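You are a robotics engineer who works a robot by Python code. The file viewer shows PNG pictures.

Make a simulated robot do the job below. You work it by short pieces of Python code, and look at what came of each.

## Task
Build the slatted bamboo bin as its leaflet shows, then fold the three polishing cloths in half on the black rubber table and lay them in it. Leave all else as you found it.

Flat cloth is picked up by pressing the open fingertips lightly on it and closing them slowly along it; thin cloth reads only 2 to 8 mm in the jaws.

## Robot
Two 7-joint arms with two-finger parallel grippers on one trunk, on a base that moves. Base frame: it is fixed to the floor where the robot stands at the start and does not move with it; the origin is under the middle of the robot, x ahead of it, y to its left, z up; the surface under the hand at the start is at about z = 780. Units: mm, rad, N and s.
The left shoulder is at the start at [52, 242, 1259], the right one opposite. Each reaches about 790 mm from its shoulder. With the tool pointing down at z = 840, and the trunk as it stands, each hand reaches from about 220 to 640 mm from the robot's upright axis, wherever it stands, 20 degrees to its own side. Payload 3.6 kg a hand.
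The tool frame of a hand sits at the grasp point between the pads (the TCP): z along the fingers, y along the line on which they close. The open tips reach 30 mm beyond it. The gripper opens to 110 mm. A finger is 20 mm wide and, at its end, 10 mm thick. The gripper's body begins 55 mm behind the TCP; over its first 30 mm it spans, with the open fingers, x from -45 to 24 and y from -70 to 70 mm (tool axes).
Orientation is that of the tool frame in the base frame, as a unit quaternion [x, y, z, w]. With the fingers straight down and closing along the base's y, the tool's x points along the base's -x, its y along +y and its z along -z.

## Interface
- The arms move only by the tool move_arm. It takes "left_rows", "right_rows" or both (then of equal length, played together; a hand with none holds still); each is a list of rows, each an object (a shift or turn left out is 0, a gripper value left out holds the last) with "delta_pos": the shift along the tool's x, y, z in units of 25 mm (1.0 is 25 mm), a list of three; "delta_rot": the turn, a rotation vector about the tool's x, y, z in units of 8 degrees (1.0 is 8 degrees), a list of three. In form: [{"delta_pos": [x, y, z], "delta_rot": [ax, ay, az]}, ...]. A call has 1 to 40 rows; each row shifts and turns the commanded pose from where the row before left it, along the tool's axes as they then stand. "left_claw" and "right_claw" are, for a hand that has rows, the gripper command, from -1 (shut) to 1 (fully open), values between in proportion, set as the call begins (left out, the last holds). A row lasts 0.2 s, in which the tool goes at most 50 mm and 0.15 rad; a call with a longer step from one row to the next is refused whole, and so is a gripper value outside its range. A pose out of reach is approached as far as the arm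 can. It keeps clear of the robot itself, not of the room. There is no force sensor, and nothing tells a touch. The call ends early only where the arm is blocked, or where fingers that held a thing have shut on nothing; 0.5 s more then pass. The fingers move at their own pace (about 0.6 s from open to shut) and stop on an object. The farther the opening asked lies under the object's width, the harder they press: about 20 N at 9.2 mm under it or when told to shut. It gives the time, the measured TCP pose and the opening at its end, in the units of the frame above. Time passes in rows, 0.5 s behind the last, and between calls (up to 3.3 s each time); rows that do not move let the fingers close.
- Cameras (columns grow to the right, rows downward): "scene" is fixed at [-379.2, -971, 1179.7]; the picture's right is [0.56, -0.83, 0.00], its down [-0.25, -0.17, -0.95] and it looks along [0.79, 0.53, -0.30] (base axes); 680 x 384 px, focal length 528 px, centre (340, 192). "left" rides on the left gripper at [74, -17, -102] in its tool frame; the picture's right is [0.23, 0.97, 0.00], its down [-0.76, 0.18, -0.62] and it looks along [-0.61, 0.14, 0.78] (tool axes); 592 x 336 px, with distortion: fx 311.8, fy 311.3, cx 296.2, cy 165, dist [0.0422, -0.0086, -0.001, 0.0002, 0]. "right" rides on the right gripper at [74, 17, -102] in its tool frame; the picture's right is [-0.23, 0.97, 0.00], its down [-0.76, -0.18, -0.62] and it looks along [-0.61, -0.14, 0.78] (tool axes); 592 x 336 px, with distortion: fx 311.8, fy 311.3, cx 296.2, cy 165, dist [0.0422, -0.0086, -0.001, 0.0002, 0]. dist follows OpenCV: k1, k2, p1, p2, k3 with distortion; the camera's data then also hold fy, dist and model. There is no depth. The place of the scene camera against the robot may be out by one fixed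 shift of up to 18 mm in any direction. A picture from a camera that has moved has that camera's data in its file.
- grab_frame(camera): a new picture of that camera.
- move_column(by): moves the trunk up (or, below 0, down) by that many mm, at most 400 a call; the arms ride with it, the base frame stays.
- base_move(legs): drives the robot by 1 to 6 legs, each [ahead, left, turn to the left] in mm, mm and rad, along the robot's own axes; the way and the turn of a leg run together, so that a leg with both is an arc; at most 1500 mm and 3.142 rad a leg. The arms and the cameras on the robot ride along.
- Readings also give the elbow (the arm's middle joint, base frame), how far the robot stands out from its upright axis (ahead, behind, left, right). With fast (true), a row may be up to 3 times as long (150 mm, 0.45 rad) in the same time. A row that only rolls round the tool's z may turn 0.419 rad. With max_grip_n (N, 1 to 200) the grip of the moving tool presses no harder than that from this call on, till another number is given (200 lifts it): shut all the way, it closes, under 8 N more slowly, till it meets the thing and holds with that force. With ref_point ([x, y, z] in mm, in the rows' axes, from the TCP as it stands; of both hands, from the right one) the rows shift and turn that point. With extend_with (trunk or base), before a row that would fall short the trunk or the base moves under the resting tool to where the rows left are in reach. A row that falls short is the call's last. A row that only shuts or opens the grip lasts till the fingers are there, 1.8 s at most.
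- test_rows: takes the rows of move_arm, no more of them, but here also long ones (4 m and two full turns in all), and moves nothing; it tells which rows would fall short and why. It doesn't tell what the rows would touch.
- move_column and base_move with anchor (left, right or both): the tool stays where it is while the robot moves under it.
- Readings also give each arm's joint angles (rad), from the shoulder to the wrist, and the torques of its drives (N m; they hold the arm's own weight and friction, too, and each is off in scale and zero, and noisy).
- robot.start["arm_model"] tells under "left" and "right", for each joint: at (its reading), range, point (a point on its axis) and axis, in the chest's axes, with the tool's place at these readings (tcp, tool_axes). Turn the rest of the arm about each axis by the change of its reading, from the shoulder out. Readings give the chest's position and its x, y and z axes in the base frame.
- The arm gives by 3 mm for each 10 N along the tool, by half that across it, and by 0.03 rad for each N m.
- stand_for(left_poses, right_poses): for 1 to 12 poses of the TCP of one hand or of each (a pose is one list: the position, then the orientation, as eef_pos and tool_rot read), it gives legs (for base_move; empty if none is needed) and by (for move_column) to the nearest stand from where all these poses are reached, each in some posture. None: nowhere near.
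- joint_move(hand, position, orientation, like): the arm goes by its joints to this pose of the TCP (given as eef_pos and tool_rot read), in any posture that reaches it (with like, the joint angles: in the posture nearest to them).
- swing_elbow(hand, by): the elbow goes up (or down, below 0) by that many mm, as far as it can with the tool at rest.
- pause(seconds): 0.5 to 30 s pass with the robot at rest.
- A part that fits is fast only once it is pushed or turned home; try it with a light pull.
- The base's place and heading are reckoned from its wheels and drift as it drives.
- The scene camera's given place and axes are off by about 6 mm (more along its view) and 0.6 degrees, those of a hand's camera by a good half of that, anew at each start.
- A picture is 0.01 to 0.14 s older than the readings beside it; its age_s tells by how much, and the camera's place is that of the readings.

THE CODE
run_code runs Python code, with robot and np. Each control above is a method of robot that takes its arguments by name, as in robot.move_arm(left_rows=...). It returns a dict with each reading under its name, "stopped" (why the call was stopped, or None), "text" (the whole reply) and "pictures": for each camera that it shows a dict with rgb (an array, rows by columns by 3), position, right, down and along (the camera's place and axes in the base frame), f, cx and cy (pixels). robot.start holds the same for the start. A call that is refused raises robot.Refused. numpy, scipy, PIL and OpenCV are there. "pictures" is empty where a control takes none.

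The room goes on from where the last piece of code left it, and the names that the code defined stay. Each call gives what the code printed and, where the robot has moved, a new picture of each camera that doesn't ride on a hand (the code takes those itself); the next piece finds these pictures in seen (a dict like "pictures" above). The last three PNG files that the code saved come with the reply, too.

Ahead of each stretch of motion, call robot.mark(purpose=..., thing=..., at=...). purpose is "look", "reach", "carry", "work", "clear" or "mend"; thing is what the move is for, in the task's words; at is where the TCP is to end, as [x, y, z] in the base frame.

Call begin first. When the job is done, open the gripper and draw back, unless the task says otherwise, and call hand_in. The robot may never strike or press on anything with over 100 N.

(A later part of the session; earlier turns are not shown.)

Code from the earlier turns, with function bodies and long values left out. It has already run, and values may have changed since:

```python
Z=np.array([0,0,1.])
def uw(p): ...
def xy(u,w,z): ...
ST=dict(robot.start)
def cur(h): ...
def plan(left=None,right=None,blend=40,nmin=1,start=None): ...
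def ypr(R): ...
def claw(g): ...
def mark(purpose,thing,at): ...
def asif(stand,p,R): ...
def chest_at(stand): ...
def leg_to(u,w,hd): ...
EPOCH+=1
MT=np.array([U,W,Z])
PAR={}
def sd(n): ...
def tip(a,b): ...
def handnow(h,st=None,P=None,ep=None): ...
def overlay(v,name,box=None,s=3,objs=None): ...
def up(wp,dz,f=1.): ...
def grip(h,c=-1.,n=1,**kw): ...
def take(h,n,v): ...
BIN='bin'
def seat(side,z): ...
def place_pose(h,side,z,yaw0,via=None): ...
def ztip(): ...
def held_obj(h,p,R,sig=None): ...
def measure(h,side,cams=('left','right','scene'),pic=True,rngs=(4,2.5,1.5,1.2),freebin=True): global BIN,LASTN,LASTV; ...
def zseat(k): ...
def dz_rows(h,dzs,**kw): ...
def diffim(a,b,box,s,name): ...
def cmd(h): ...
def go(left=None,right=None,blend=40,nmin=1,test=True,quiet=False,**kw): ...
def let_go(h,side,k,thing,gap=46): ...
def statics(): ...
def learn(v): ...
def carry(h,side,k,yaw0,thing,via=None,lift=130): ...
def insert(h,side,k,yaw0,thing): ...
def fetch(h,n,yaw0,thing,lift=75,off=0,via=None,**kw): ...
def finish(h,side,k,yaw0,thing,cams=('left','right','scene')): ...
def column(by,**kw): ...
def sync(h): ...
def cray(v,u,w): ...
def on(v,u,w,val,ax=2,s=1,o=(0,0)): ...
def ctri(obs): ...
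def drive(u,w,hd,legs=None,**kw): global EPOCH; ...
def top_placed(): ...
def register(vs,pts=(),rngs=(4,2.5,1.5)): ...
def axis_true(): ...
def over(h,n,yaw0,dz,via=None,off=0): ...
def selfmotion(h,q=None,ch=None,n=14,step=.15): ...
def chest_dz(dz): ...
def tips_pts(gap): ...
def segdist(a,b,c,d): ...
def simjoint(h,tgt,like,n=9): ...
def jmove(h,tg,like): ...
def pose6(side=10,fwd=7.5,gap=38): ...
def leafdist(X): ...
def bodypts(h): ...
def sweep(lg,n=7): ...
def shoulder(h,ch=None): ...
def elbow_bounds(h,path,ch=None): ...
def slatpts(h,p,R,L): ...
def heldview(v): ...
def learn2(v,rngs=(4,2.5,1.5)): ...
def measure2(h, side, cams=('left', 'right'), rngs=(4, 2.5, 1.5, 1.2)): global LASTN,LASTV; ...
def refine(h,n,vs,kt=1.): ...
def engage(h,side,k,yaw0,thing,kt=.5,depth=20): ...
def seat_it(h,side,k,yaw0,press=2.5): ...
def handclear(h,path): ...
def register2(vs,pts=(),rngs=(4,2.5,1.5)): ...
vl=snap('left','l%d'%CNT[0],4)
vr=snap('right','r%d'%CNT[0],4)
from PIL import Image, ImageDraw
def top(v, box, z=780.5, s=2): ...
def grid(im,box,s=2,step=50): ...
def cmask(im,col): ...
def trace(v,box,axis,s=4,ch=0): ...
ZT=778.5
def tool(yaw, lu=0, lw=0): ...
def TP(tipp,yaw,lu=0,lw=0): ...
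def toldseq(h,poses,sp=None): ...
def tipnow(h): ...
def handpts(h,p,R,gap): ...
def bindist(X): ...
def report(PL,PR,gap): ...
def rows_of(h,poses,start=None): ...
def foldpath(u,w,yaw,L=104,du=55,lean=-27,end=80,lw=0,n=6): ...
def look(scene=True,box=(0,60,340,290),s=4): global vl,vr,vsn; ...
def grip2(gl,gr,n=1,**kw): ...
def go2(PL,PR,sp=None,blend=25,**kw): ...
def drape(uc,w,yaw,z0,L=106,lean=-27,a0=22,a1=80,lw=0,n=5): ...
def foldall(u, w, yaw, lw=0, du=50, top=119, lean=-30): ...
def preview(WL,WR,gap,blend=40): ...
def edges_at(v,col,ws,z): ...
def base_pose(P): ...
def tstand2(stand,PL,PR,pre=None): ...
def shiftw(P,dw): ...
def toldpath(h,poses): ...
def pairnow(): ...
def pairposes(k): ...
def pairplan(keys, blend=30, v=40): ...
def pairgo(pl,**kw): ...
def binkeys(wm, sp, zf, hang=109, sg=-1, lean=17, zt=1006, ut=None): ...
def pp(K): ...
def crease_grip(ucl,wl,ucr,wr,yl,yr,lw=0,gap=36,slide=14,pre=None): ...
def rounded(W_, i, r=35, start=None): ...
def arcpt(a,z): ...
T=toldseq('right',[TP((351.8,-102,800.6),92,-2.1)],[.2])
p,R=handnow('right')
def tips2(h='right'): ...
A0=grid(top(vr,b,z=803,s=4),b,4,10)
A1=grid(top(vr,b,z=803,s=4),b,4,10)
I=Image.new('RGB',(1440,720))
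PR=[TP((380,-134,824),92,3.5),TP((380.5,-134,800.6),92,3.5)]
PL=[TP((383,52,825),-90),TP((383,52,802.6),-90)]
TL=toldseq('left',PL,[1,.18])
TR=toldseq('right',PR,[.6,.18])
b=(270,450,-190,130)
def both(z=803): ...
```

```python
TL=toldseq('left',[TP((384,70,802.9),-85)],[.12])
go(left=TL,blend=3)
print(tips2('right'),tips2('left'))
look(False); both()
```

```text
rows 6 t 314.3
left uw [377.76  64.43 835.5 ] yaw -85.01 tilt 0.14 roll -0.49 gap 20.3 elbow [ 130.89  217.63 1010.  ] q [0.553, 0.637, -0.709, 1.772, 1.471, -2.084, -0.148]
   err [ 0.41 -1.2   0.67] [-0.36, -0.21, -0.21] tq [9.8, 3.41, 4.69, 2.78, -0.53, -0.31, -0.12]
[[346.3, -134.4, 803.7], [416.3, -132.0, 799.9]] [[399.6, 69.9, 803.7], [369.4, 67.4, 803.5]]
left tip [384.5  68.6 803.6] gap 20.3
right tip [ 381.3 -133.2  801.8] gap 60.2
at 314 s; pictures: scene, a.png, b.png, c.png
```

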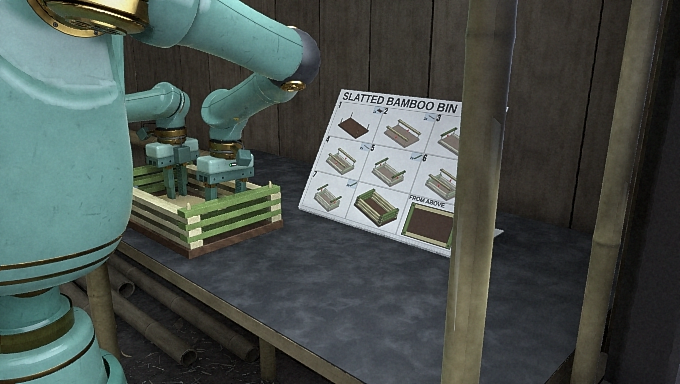

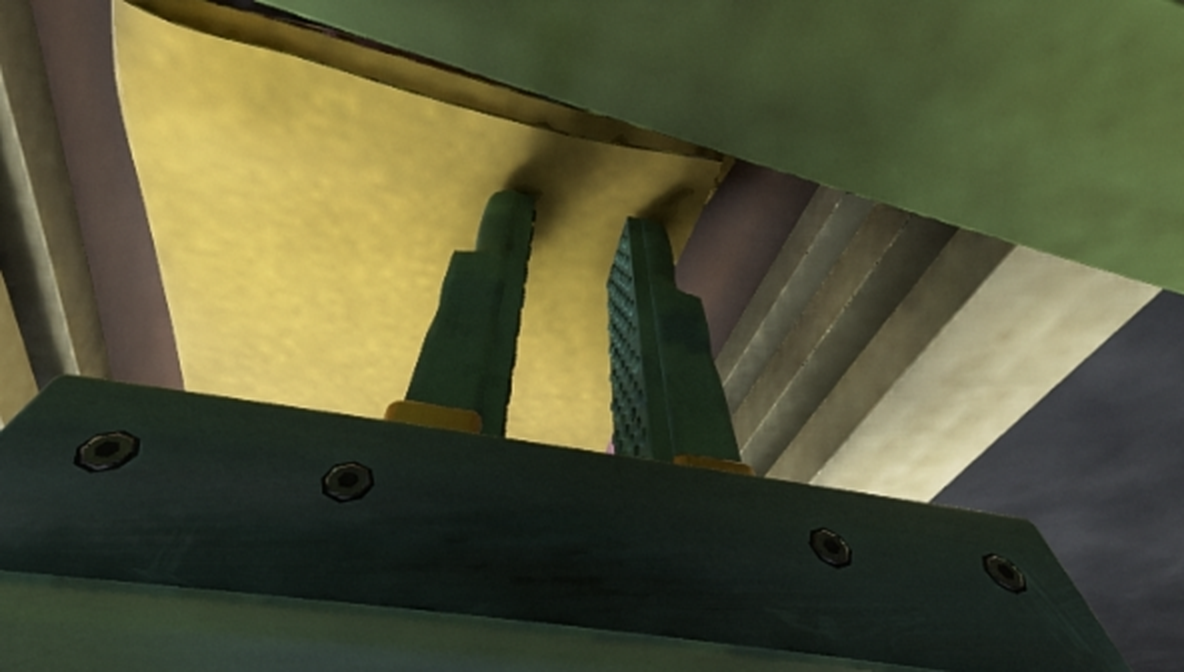

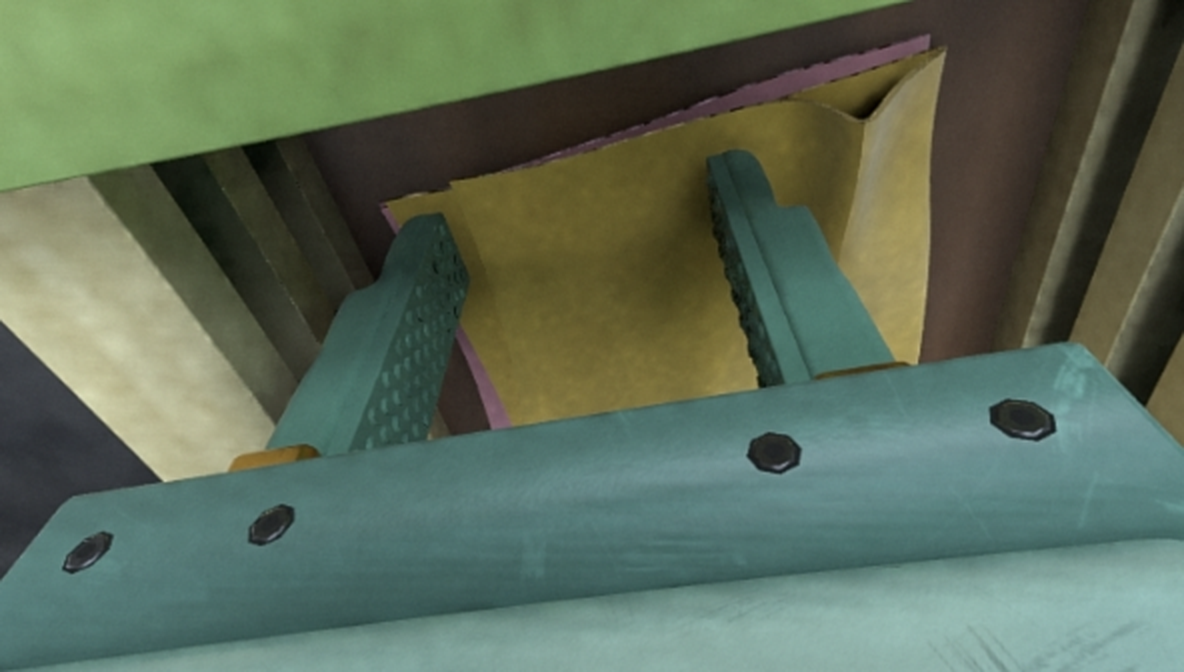

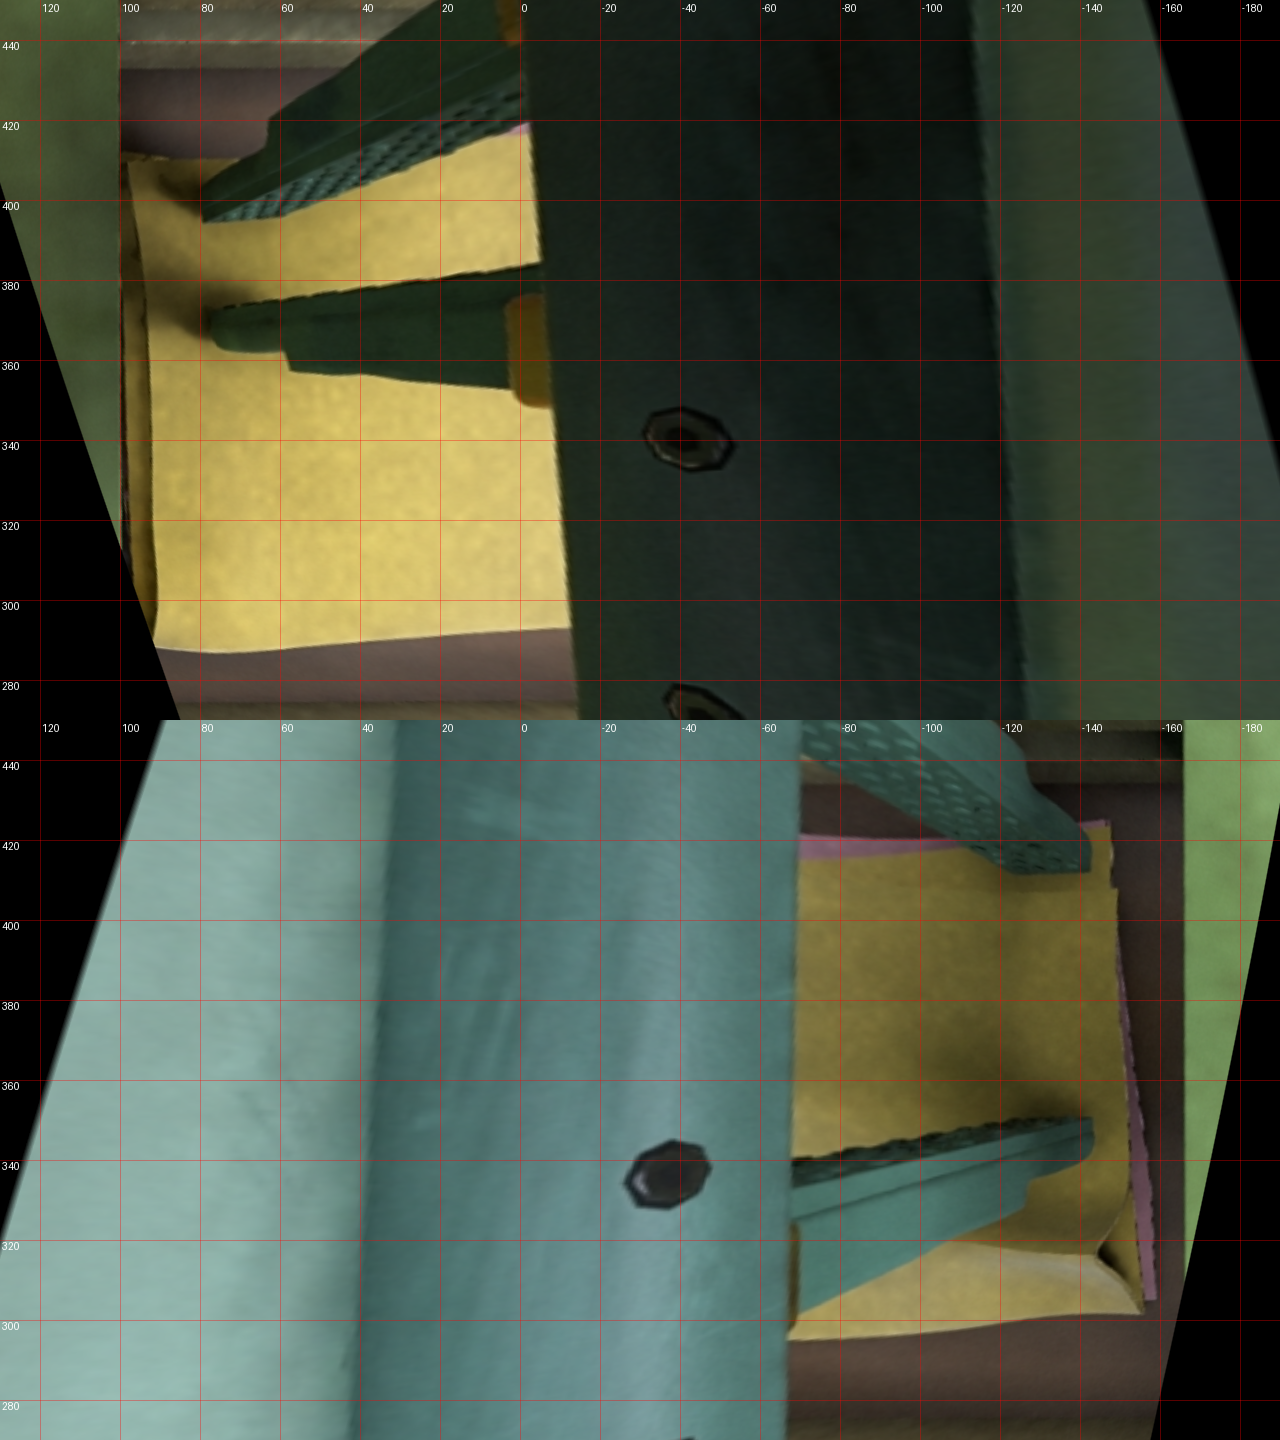

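```python
QL,QR=pp([(290,290,912,0,0,0,164),(287,290,ZT+3,-1,-4,0,164),(335,290,900,0,0,0,164),(350,285,1010,0,0,0,164),(370,130,1010,0,0,0,164)]+[k[:7] for k in binkeys(-30,164,810)])
pre={h:[(cmd(h)[0]+Z*110,cmd(h)[1])] for h in('left','right')}
for st in[(-55,25,8,-22),(-60,10,6,-22),(-60,0,10,-22)]:
    ch=chest_at(st); a=elbow_bounds('right',[base_pose(p) for p in QR],ch); b_=elbow_bounds('left',[base_pose(p) for p in QL],ch)
    print(st,a[2:],b_[2:],b_[1][1],tstand2(st,QL,QR,pre))
e=PAR['ep%d'%EPOCH]; SB=(-58-e[0],15-e[1],8-np.degrees(e[2]),0)
tl=asif(SB,*base_pose(TP((290,345,914),-90))); tr=asif(SB,*base_pose(TP((290,165,914),90)))
print(uw(tl[0]),ypr(tl[1]),uw(tr[0]),ypr(tr[1]))
WL=toldseq('left',[TP((380,68,850),-86)],[.6])+[tl+(1,)]; WR=toldseq('right',[TP((374,-133,850),92,2)],[.6])+[tr+(1,)]
o=preview(WL,WR,60,25)
```

```text
(-55, 25, 8, -22) (310, 534) (358, 520) 560.0 every row is in reach
(-60, 10, 6, -22) (325, 554) (360, 510) 549.0 every row is in reach
(-60, 0, 10, -22) (315, 550) (378, 522) 537.0 every row is in reach
[345.84  99.88 944.  ] yaw -94.50 tilt -0.00 roll 0.00 [331.73 -79.56 944.  ] yaw 85.50 tilt -0.00 roll 0.00
7 {'bin': 5, 'leaf': 145, 'hands': 86, 'wmin': -235, 'elb': -417} every row is in reach
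at 314 s; pictures: scene
```

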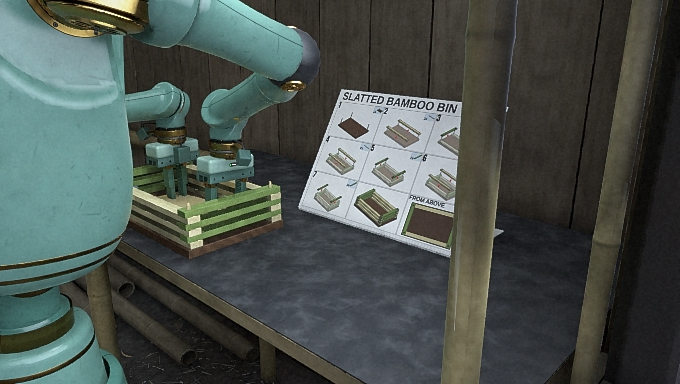

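```python
rows,paths=plan(WL,WR,25,1,{h:cmd(h) for h in('left','right')})
ds={h:[round(bindist(handpts(h,MT@p+handnow(h)[0]-MT@cur(h)[0],MT@R.as_matrix(),ST[h+'_finger_gap']))) for p,R in paths[h]] for h in paths}; print(ds)
assert min(ds['left'])>10 and min(ds['right'][1:])>=5
mark('clear','yellow polishing cloth',tr[0])
go(left=WL,right=WR,blend=25)
look(False); both(805)
lg=leg_to(*SB[:3]); print(lg); sweep(lg,5)
```

```text
{'left': [25, 26, 29, 32, 27, 36, 43], 'right': [6, 10, 15, 32, 53, 58, 62]}
rows 6 t 316.0
left uw [345.75  99.46 944.3 ] yaw -94.45 tilt 0.12 roll -0.34 gap 20.3 elbow [ 125.98  279.84 1074.1 ] q [0.684, 0.899, -0.686, 2.072, 1.922, -2.304, -0.023]
right uw [332.04 -79.23 943.9 ] yaw 85.55 tilt -0.00 roll 0.00 gap 60.5 elbow [ 338.2 -355.6 1221.9] q [1.658, -0.133, -1.881, 1.503, 2.007, -1.499, 0.644]
   err [-0.09 -0.42  0.3 ] [-0.2, -0.3, 0.05] tq [11.41, 3.9, 5.21, 2.36, -0.05, -0.11, -0.09]
   err [ 0.31  0.33 -0.1 ] [-0.0, -0.0, 0.05] tq [19.85, 0.02, 5.22, -1.16, 0.04, 0.1, -0.09]
left tip [352.7 104.  912.4] gap 20.3
right tip [341.6 -74.6 913.3] gap 60.5
[-8.431811785611764, 218.1999988849082, 0.07849174910744953]
axis [ -36. -208.] l.tip [346. 100. 915.] d362 l.elbow [ 126.  280. 1074.] d683 r.tip [332. -79. 915.] d281 r.elbow [ 338. -355. 1222.] d423
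axis [ -42. -153.] l.tip [334. 161. 915.] d414 l.elbow [ 111.  338. 1074.] d731 r.tip [323. -18. 915.] d310 r.elbow [ 335. -293. 1222.] d425
axis [-49. -99.] l.tip [320. 223. 915.] d469 l.elbow [  94.  395. 1074.] d781 r.tip [313.  44. 915.] d348 r.elbow [ 330. -232. 1222.] d427
axis [-57. -45.] l.tip [306. 284. 915.] d527 l.elbow [  76.  451. 1074.] d832 r.tip [302. 105. 915.] d393 r.elbow [ 325. -171. 1222.] d431
axis [-66.   9.] l.tip [290. 345. 915.] d585 l.elbow [  57.  508. 1074.] d885 r.tip [290. 165. 915.] d443 r.elbow [ 318. -109. 1222.] d438
at 316 s; pictures: scene, a.png, b.png, c.png
```

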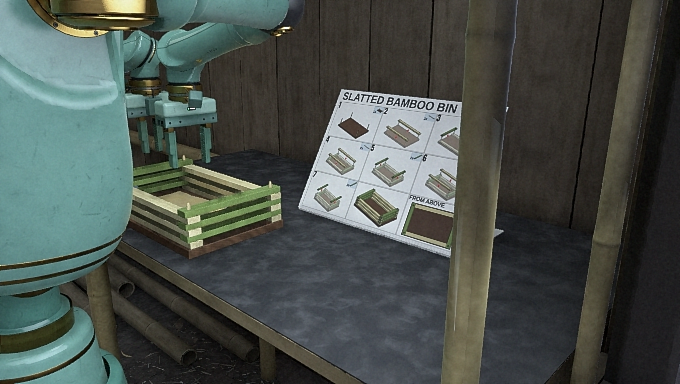

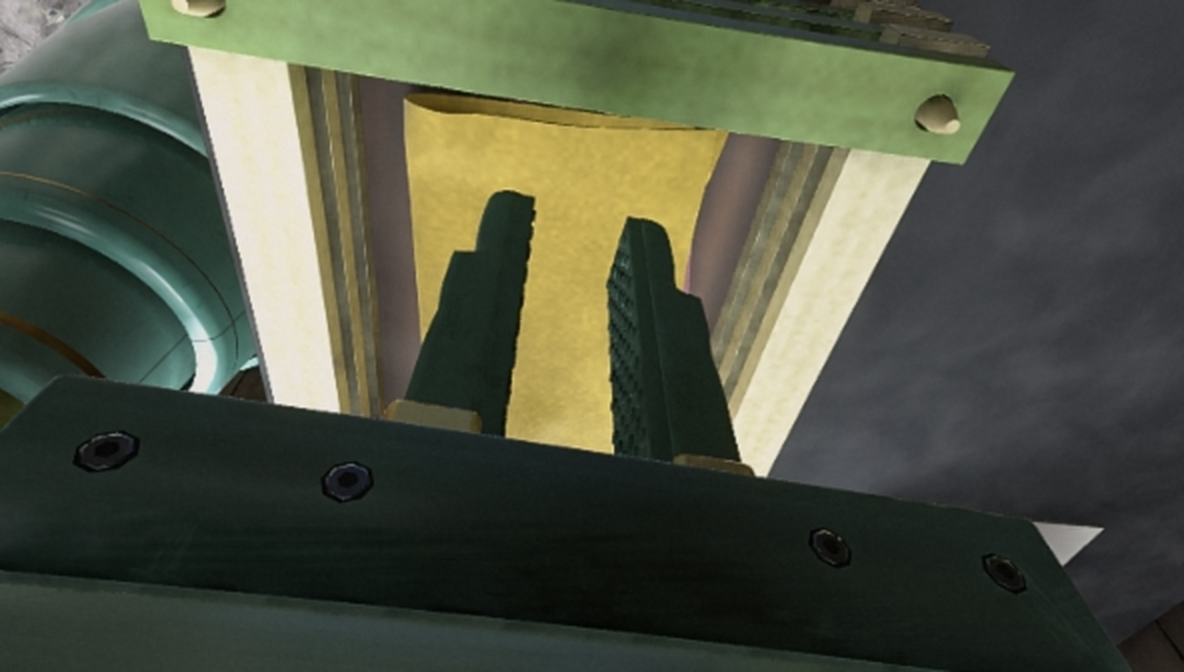

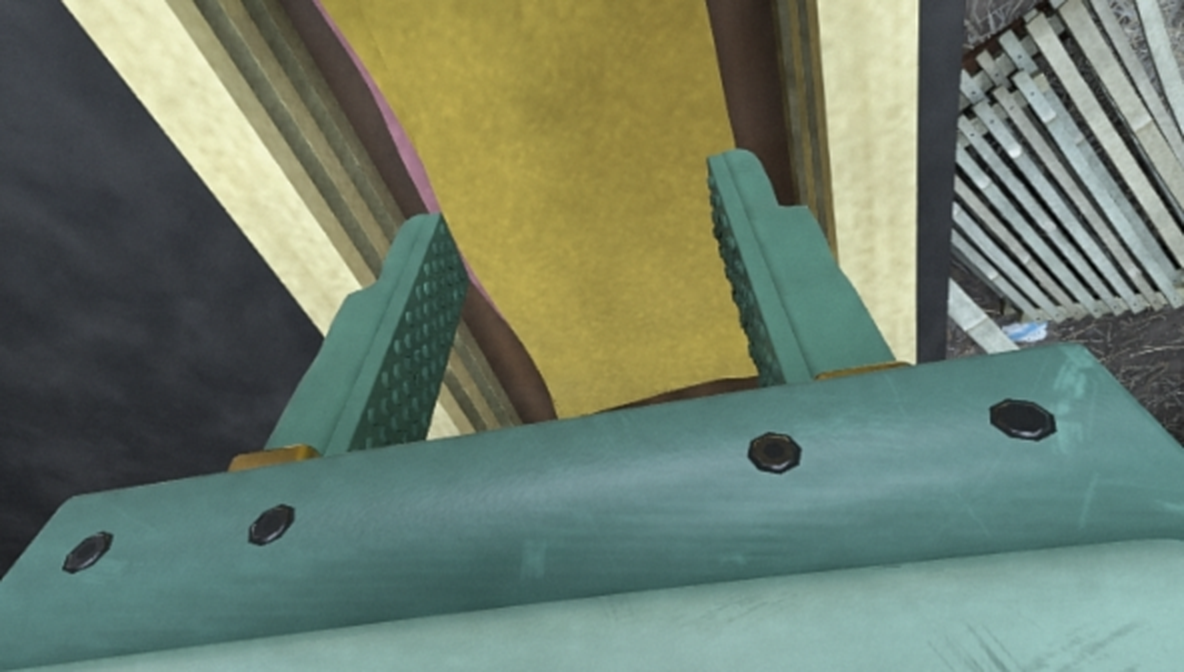

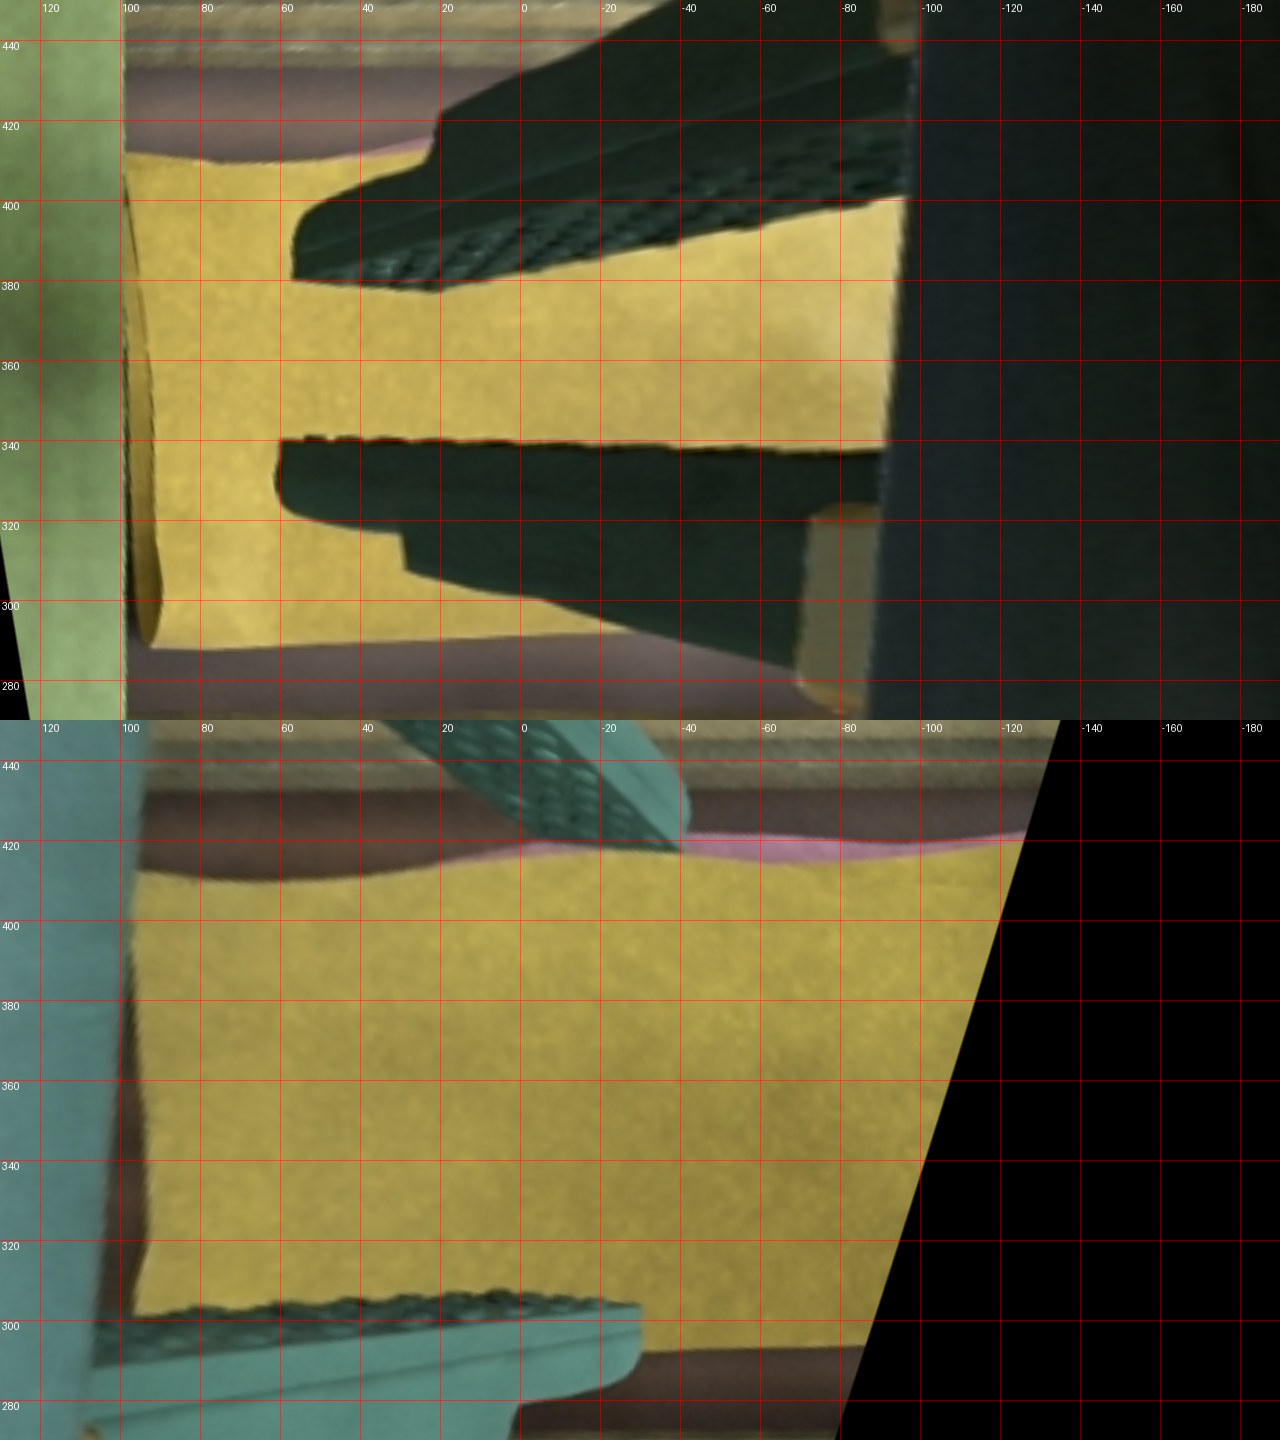

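```python
mark('reach','blue polishing cloth',xy(285,208,810))
drive(-58,15,8)
look(False)
overlay(vl,'a.png',(0,0,592,336),2,[BIN]); overlay(vr,'b.png',(0,0,592,336),2,[BIN])
```

```text
[[ -8.43 218.2    0.08]]
None
base uw [-63.95  11.42] hd 8.28 chest [ -26.38   16.5  1238.2 ] pitch 6.1 out [460.0, 310.0, 550.0, 300.0] travel [-352.0, 411.0]
left uw [291.14 345.29 943.9 ] yaw -89.81 tilt -0.03 roll -0.32 gap 20.3 elbow [  57.39  508.82 1074.  ] q [0.682, 0.899, -0.686, 2.07, 1.922, -2.302, -0.023]
right uw [291.91 166.01 943.7 ] yaw 90.03 tilt -0.00 roll 0.00 gap 60.5 elbow [ 318.44 -108.48 1221.1 ] q [1.656, -0.134, -1.881, 1.501, 2.007, -1.499, 0.642]
left tip [298.5 349.9 912. ] gap 20.3
right tip [301.9 170.8 913.1] gap 60.5
at 318 s; pictures: scene, a.png, b.png
```

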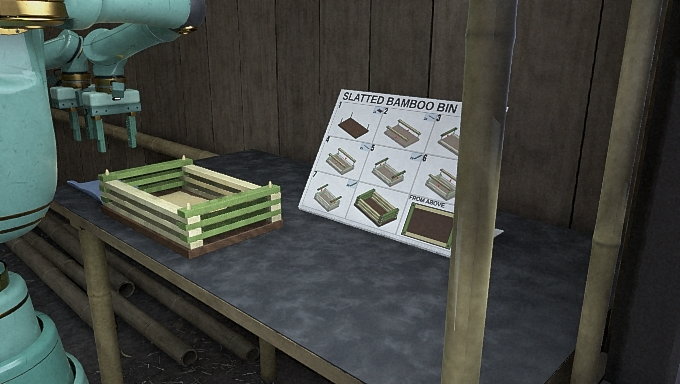

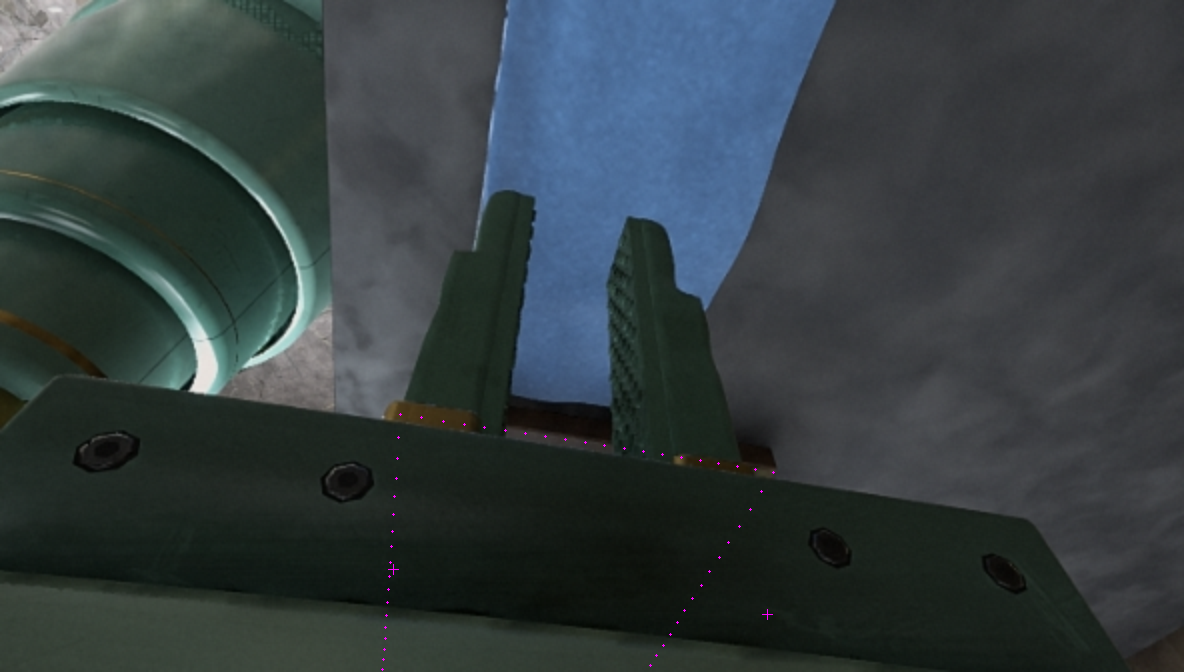

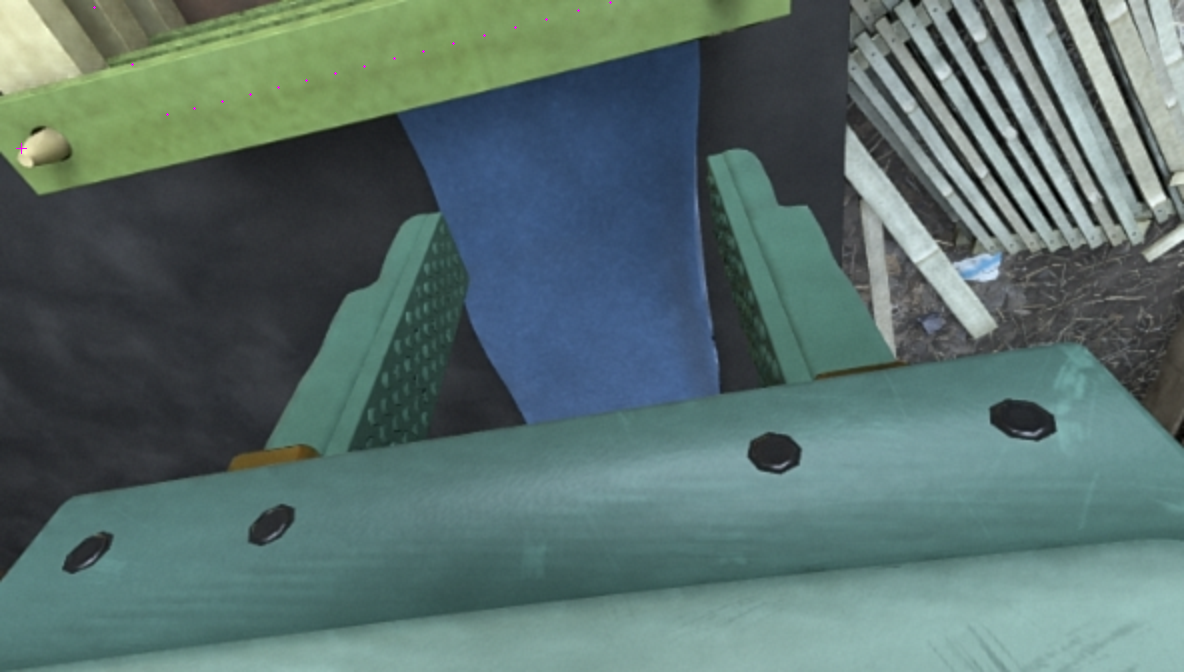

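```python
from PIL import Image
Image.fromarray(vl['rgb']).resize((1184,672),Image.LANCZOS).save('a.png')
Image.fromarray(vr['rgb']).resize((1184,672),Image.LANCZOS).save('b.png')
```

```text
at 318 s; pictures: a.png, b.png
```

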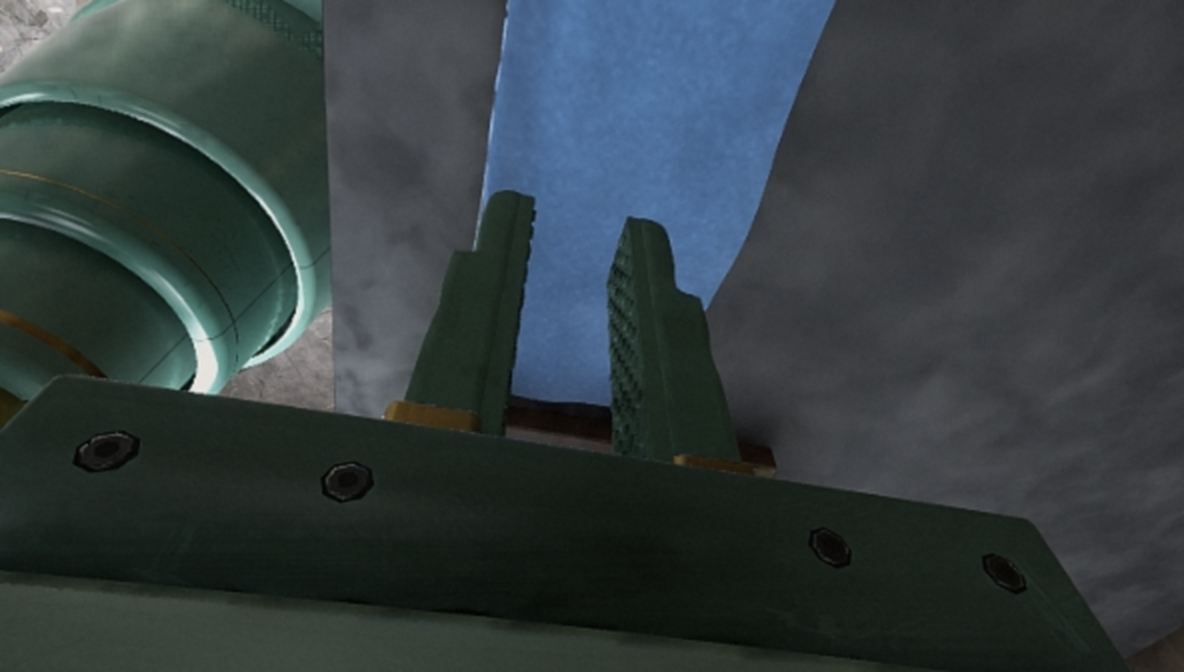

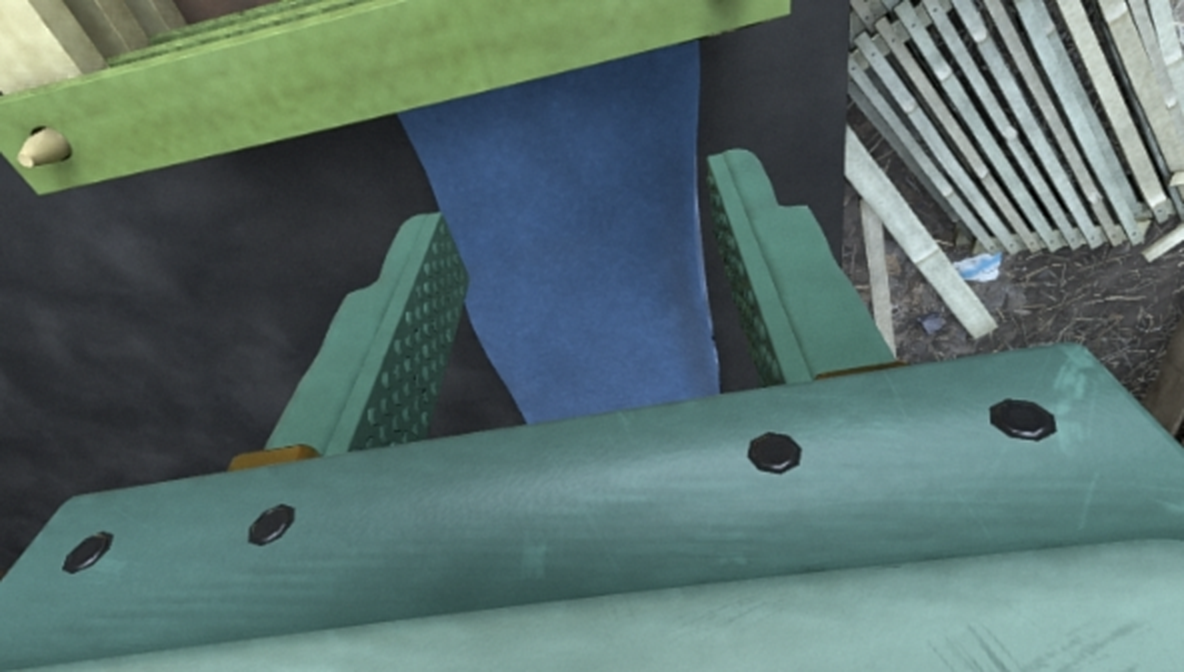

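```python
register2([vl,vr],[(vr,BIN,tip(1,1),24,161,2)],rngs=(7,4,2.5,1.5))
bx=(190,450,110,440)
I=Image.new('RGB',(330*2*2+10,260*2))
I.paste(grid(top(vl,bx,z=782,s=2),bx,2,20),(0,0)); I.paste(grid(top(vr,bx,z=782,s=2),bx,2,20),(670,0)); I.save('c.png')
for v in (vl,vr):
    try: print(edges_at(v,'blue',[175,190,208,230,260,300,340,370,390,410],782))
    except Exception as e: print(e)
print(tipnow('left'),tipnow('right'))
```

```text
epoch [ 7.57  3.54 -0.08] [1.05 1.83 0.23] bin [353.18 -32.16   0.19]
numpy/_core/fromnumeric.py:3860: RuntimeWarning: Mean of empty slice.
  return _methods._mean(a, axis=axis, dtype=dtype,
numpy/_core/_methods.py:144: RuntimeWarning: invalid value encountered in scalar divide
  ret = ret.dtype.type(ret / rcount)
l163 0 med nan [0. 0. 0. 0. 0. 0.]
r163 113 med 0.11 [-0.01 -0.02 -0.25  0.01  0.01  0.  ]
[(175, np.float64(296.5), np.float64(355.5)), (190, np.float64(295.5), np.float64(350.0)), (208, np.float64(294.0), np.float64(345.0)), (230, np.float64(293.5), np.float64(339.5)), (260, np.float64(292.0), np.float64(389.0)), (300, np.float64(265.0), np.float64(391.0)), (340, np.float64(265.0), np.float64(387.0)), (370, np.float64(277.5), np.float64(385.0)), (390, np.float64(363.0), np.float64(385.0)), None]
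[(175, np.float64(255.5), np.float64(382.0)), (190, np.float64(257.0), np.float64(381.5)), (208, np.float64(260.0), np.float64(382.0)), (230, np.float64(262.5), np.float64(381.0)), (260, np.float64(264.0), np.float64(383.5)), (300, np.float64(265.0), np.float64(391.5)), (340, np.float64(264.0), np.float64(387.5)), None, None, None]
[297.63 346.93 911.91] [300.95 167.95 913.03]
at 318 s; pictures: c.png
```

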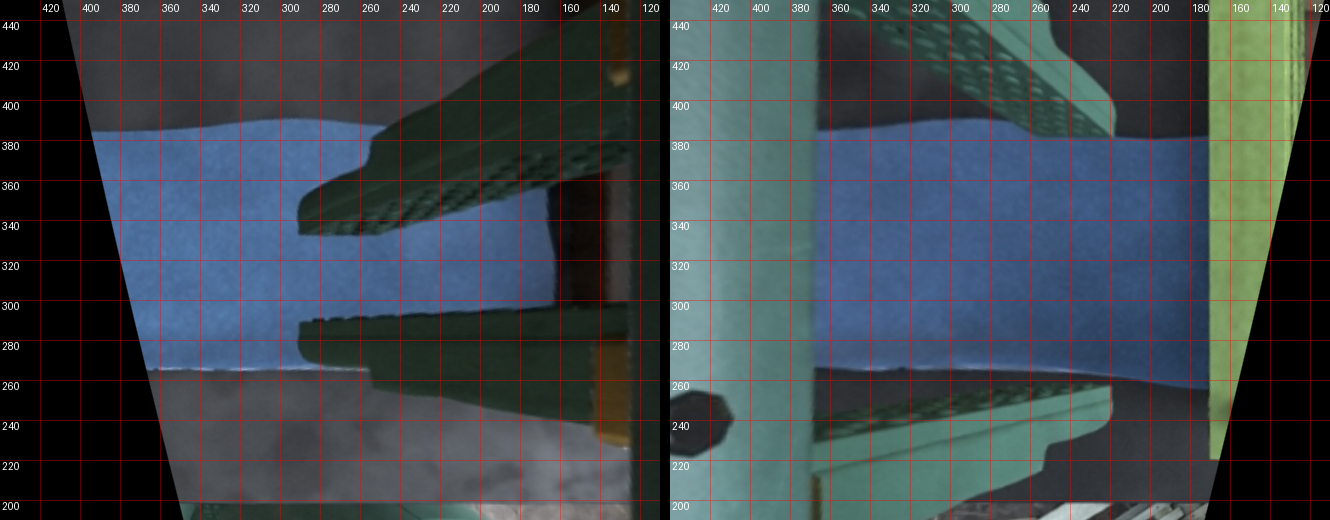

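```python
WL,WR=crease_grip(265,371,260.5,210,-91,89,slide=0.01,pre=dict(left=[TP((280,368,850),-91,-3,0)],right=[TP((284,208,880),89,-2,0)]))
WL=WL[:-1];WR=WR[:-1]
o=preview(WL,WR,40,12)
```

```text
8 {'bin': 26, 'leaf': 411, 'hands': 62, 'wmin': 68, 'elb': -123} every row is in reach
at 318 s; pictures: scene
```

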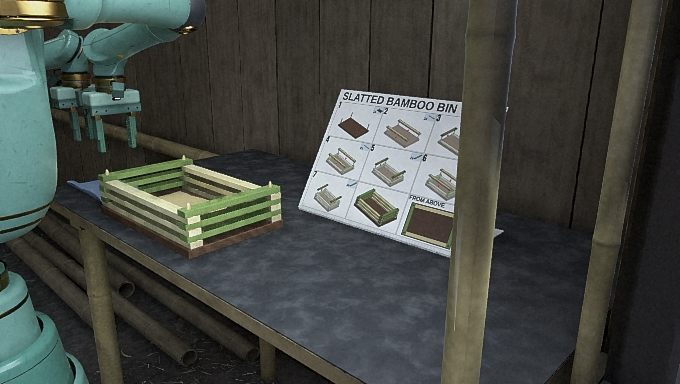

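```python
mark('reach','blue polishing cloth',xy(275,290,ZT+31))
go(left=WL,right=WR,blend=12,left_claw=claw(36),right_claw=claw(36))
look(False); print(tips2('left'),tips2('right'))
```

```text
rows 7 t 319.7
left uw [268.27 370.76 814.  ] yaw -90.86 tilt -0.19 roll -4.05 gap 36.0 elbow [ -12.96  480.31 1015.  ] q [0.251, 0.799, -0.504, 1.92, 1.325, -1.869, -0.534]
right uw [260.35 209.52 811.9 ] yaw 89.38 tilt -0.00 roll 3.74 gap 36.4 elbow [ 264.31  -56.37 1113.1 ] q [1.267, -0.333, -1.957, 1.138, 1.646, -1.438, 0.614]
   err [-0.35  1.19  1.88] [-0.14, 0.17, -0.03] tq [6.77, 3.44, 3.23, 2.73, 0.04, 0.07, -0.17]
   err [-0.61  0.78  1.44] [0.07, 0.44, -0.09] tq [15.16, -4.64, 3.69, 0.08, -0.08, 0.26, -0.07]
left tip [276.6 372.1 782.1] gap 36.0
right tip [271.8 210.7 780.1] gap 36.4
[[299.5, 371.7, 783.6], [253.6, 372.5, 780.5]] [[248.6, 211.1, 778.6], [294.9, 210.2, 781.5]]
at 320 s; pictures: scene, a.png, b.png
```

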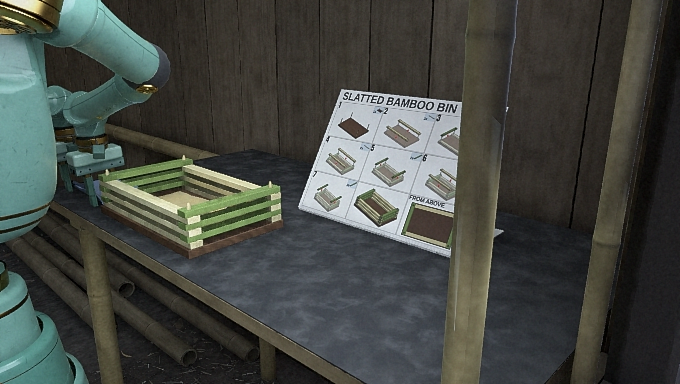

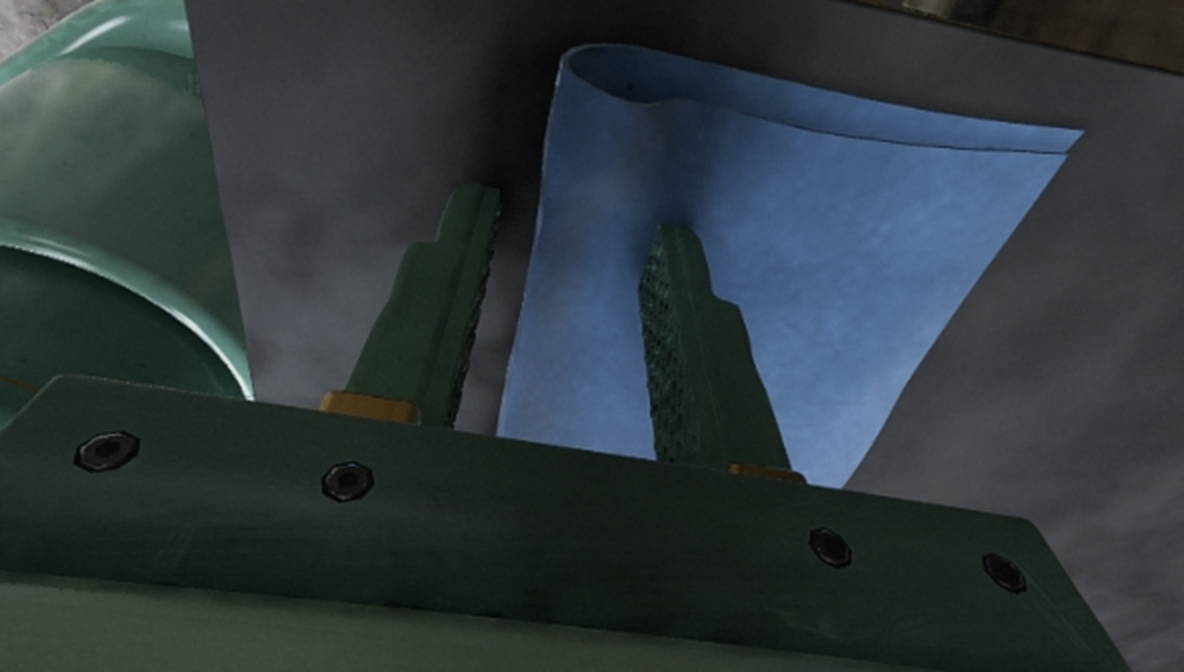

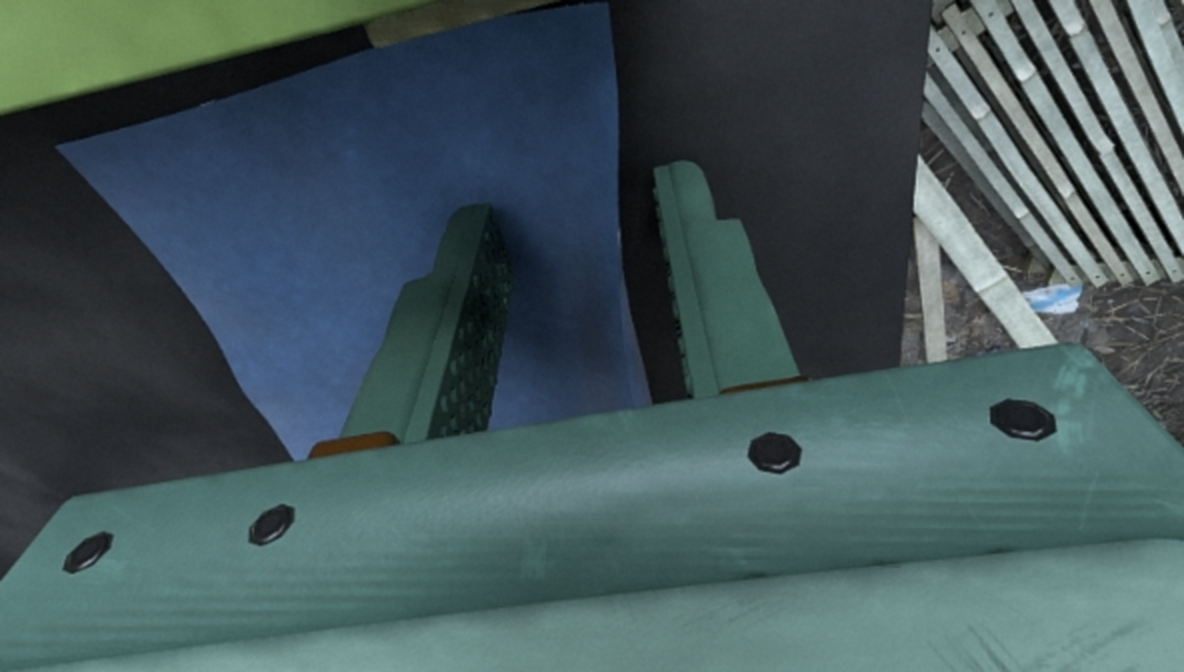

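```python
mark('reach','blue polishing cloth',xy(290,290,ZT+31))
zl=ZT+1.7; zr=ZT+0.2; u0l=265-6+18; u0r=260.5-6+18
def stepclose(du,g,dz=0,**kw):
    PL=[TP((u0l+du,371,zl+dz),-91,-4,0)]; PR=[TP((u0r+du,210,zr+dz),89,-4,0)]
    go(left=toldseq('left',PL,[.16]),right=toldseq('right',PR,[.16]),blend=1,quiet=True,left_claw=g,right_claw=g,**kw)
    print(ST['time_s'],ST['left_finger_gap'],ST['right_finger_gap'],tips2('left'),tips2('right'))
stepclose(7,claw(21))
look(False)
```

```text
320.6 21.7 20.6 [[298.6, 371.2, 782.7], [266.9, 371.9, 780.6]] [[262.8, 211.3, 778.5], [293.3, 210.8, 780.6]]
left tip [282.7 371.6 781.7] gap 21.7
right tip [278.1 211.  779.6] gap 20.6
at 321 s; pictures: scene, a.png, b.png
```

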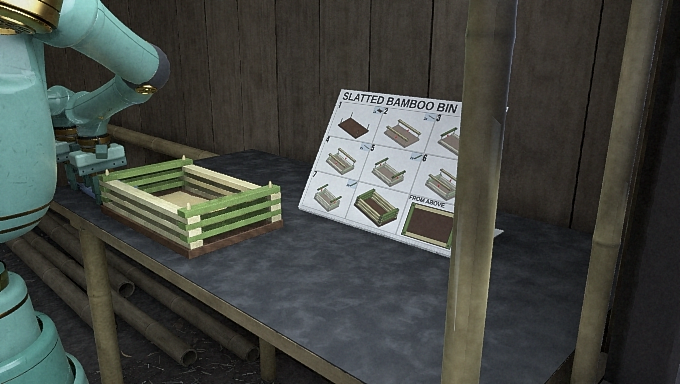

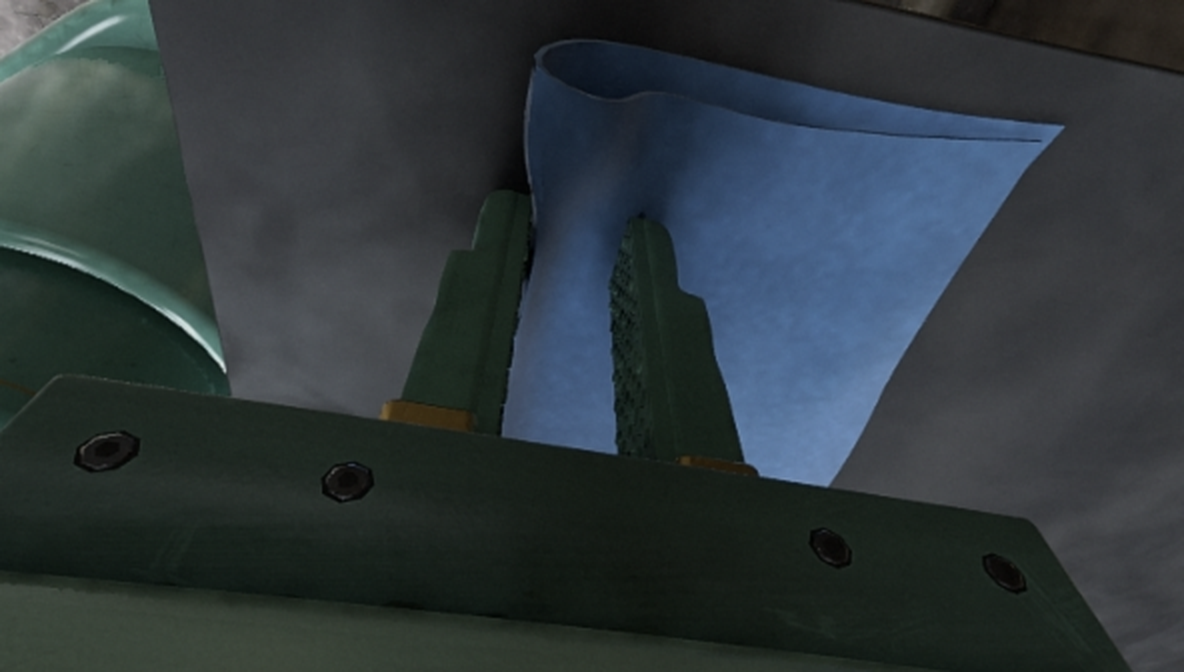

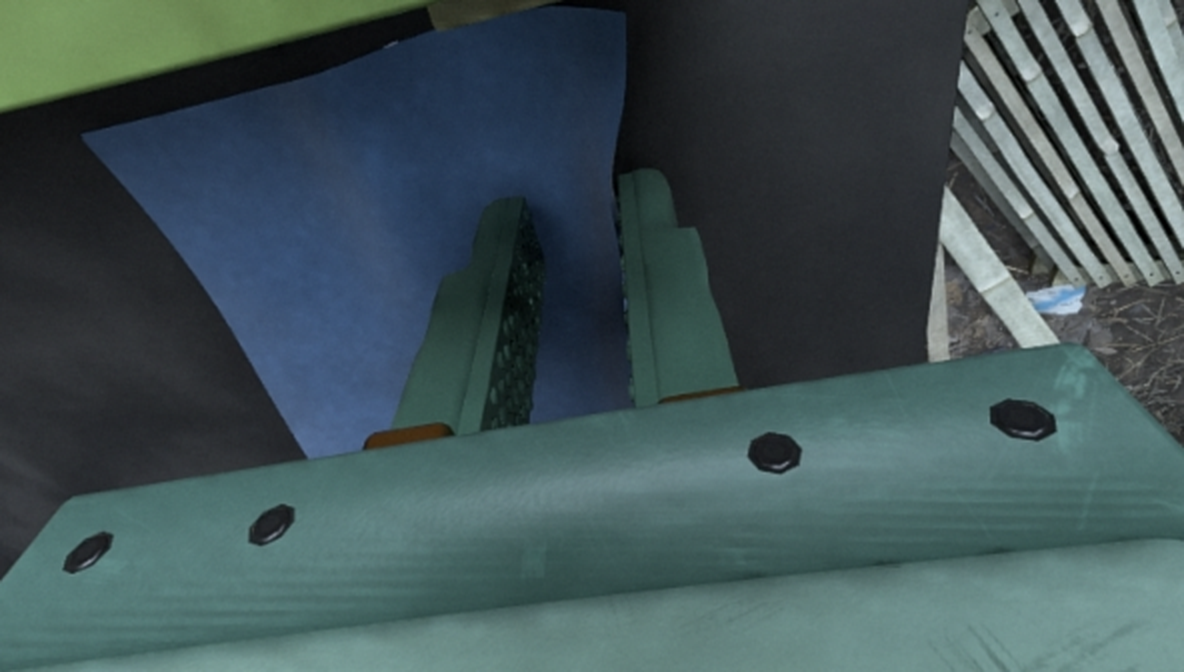

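```python
stepclose(15,-1,max_grip_n=15)
if max(ST['left_finger_gap'],ST['right_finger_gap'])>4: grip2(-1,-1,max_grip_n=15)
look(False)
```

```text
321.7 11.5 4.9 [[301.0, 371.1, 782.5], [279.6, 371.5, 781.2]] [[277.4, 212.2, 780.1], [292.2, 212.0, 781.2]]
gaps 11.5 2.4 None t 322.0
left tip [290.4 371.3 781.8] gap 11.5
right tip [285.4 211.9 780.1] gap 2.4
at 322 s; pictures: scene, a.png, b.png
```

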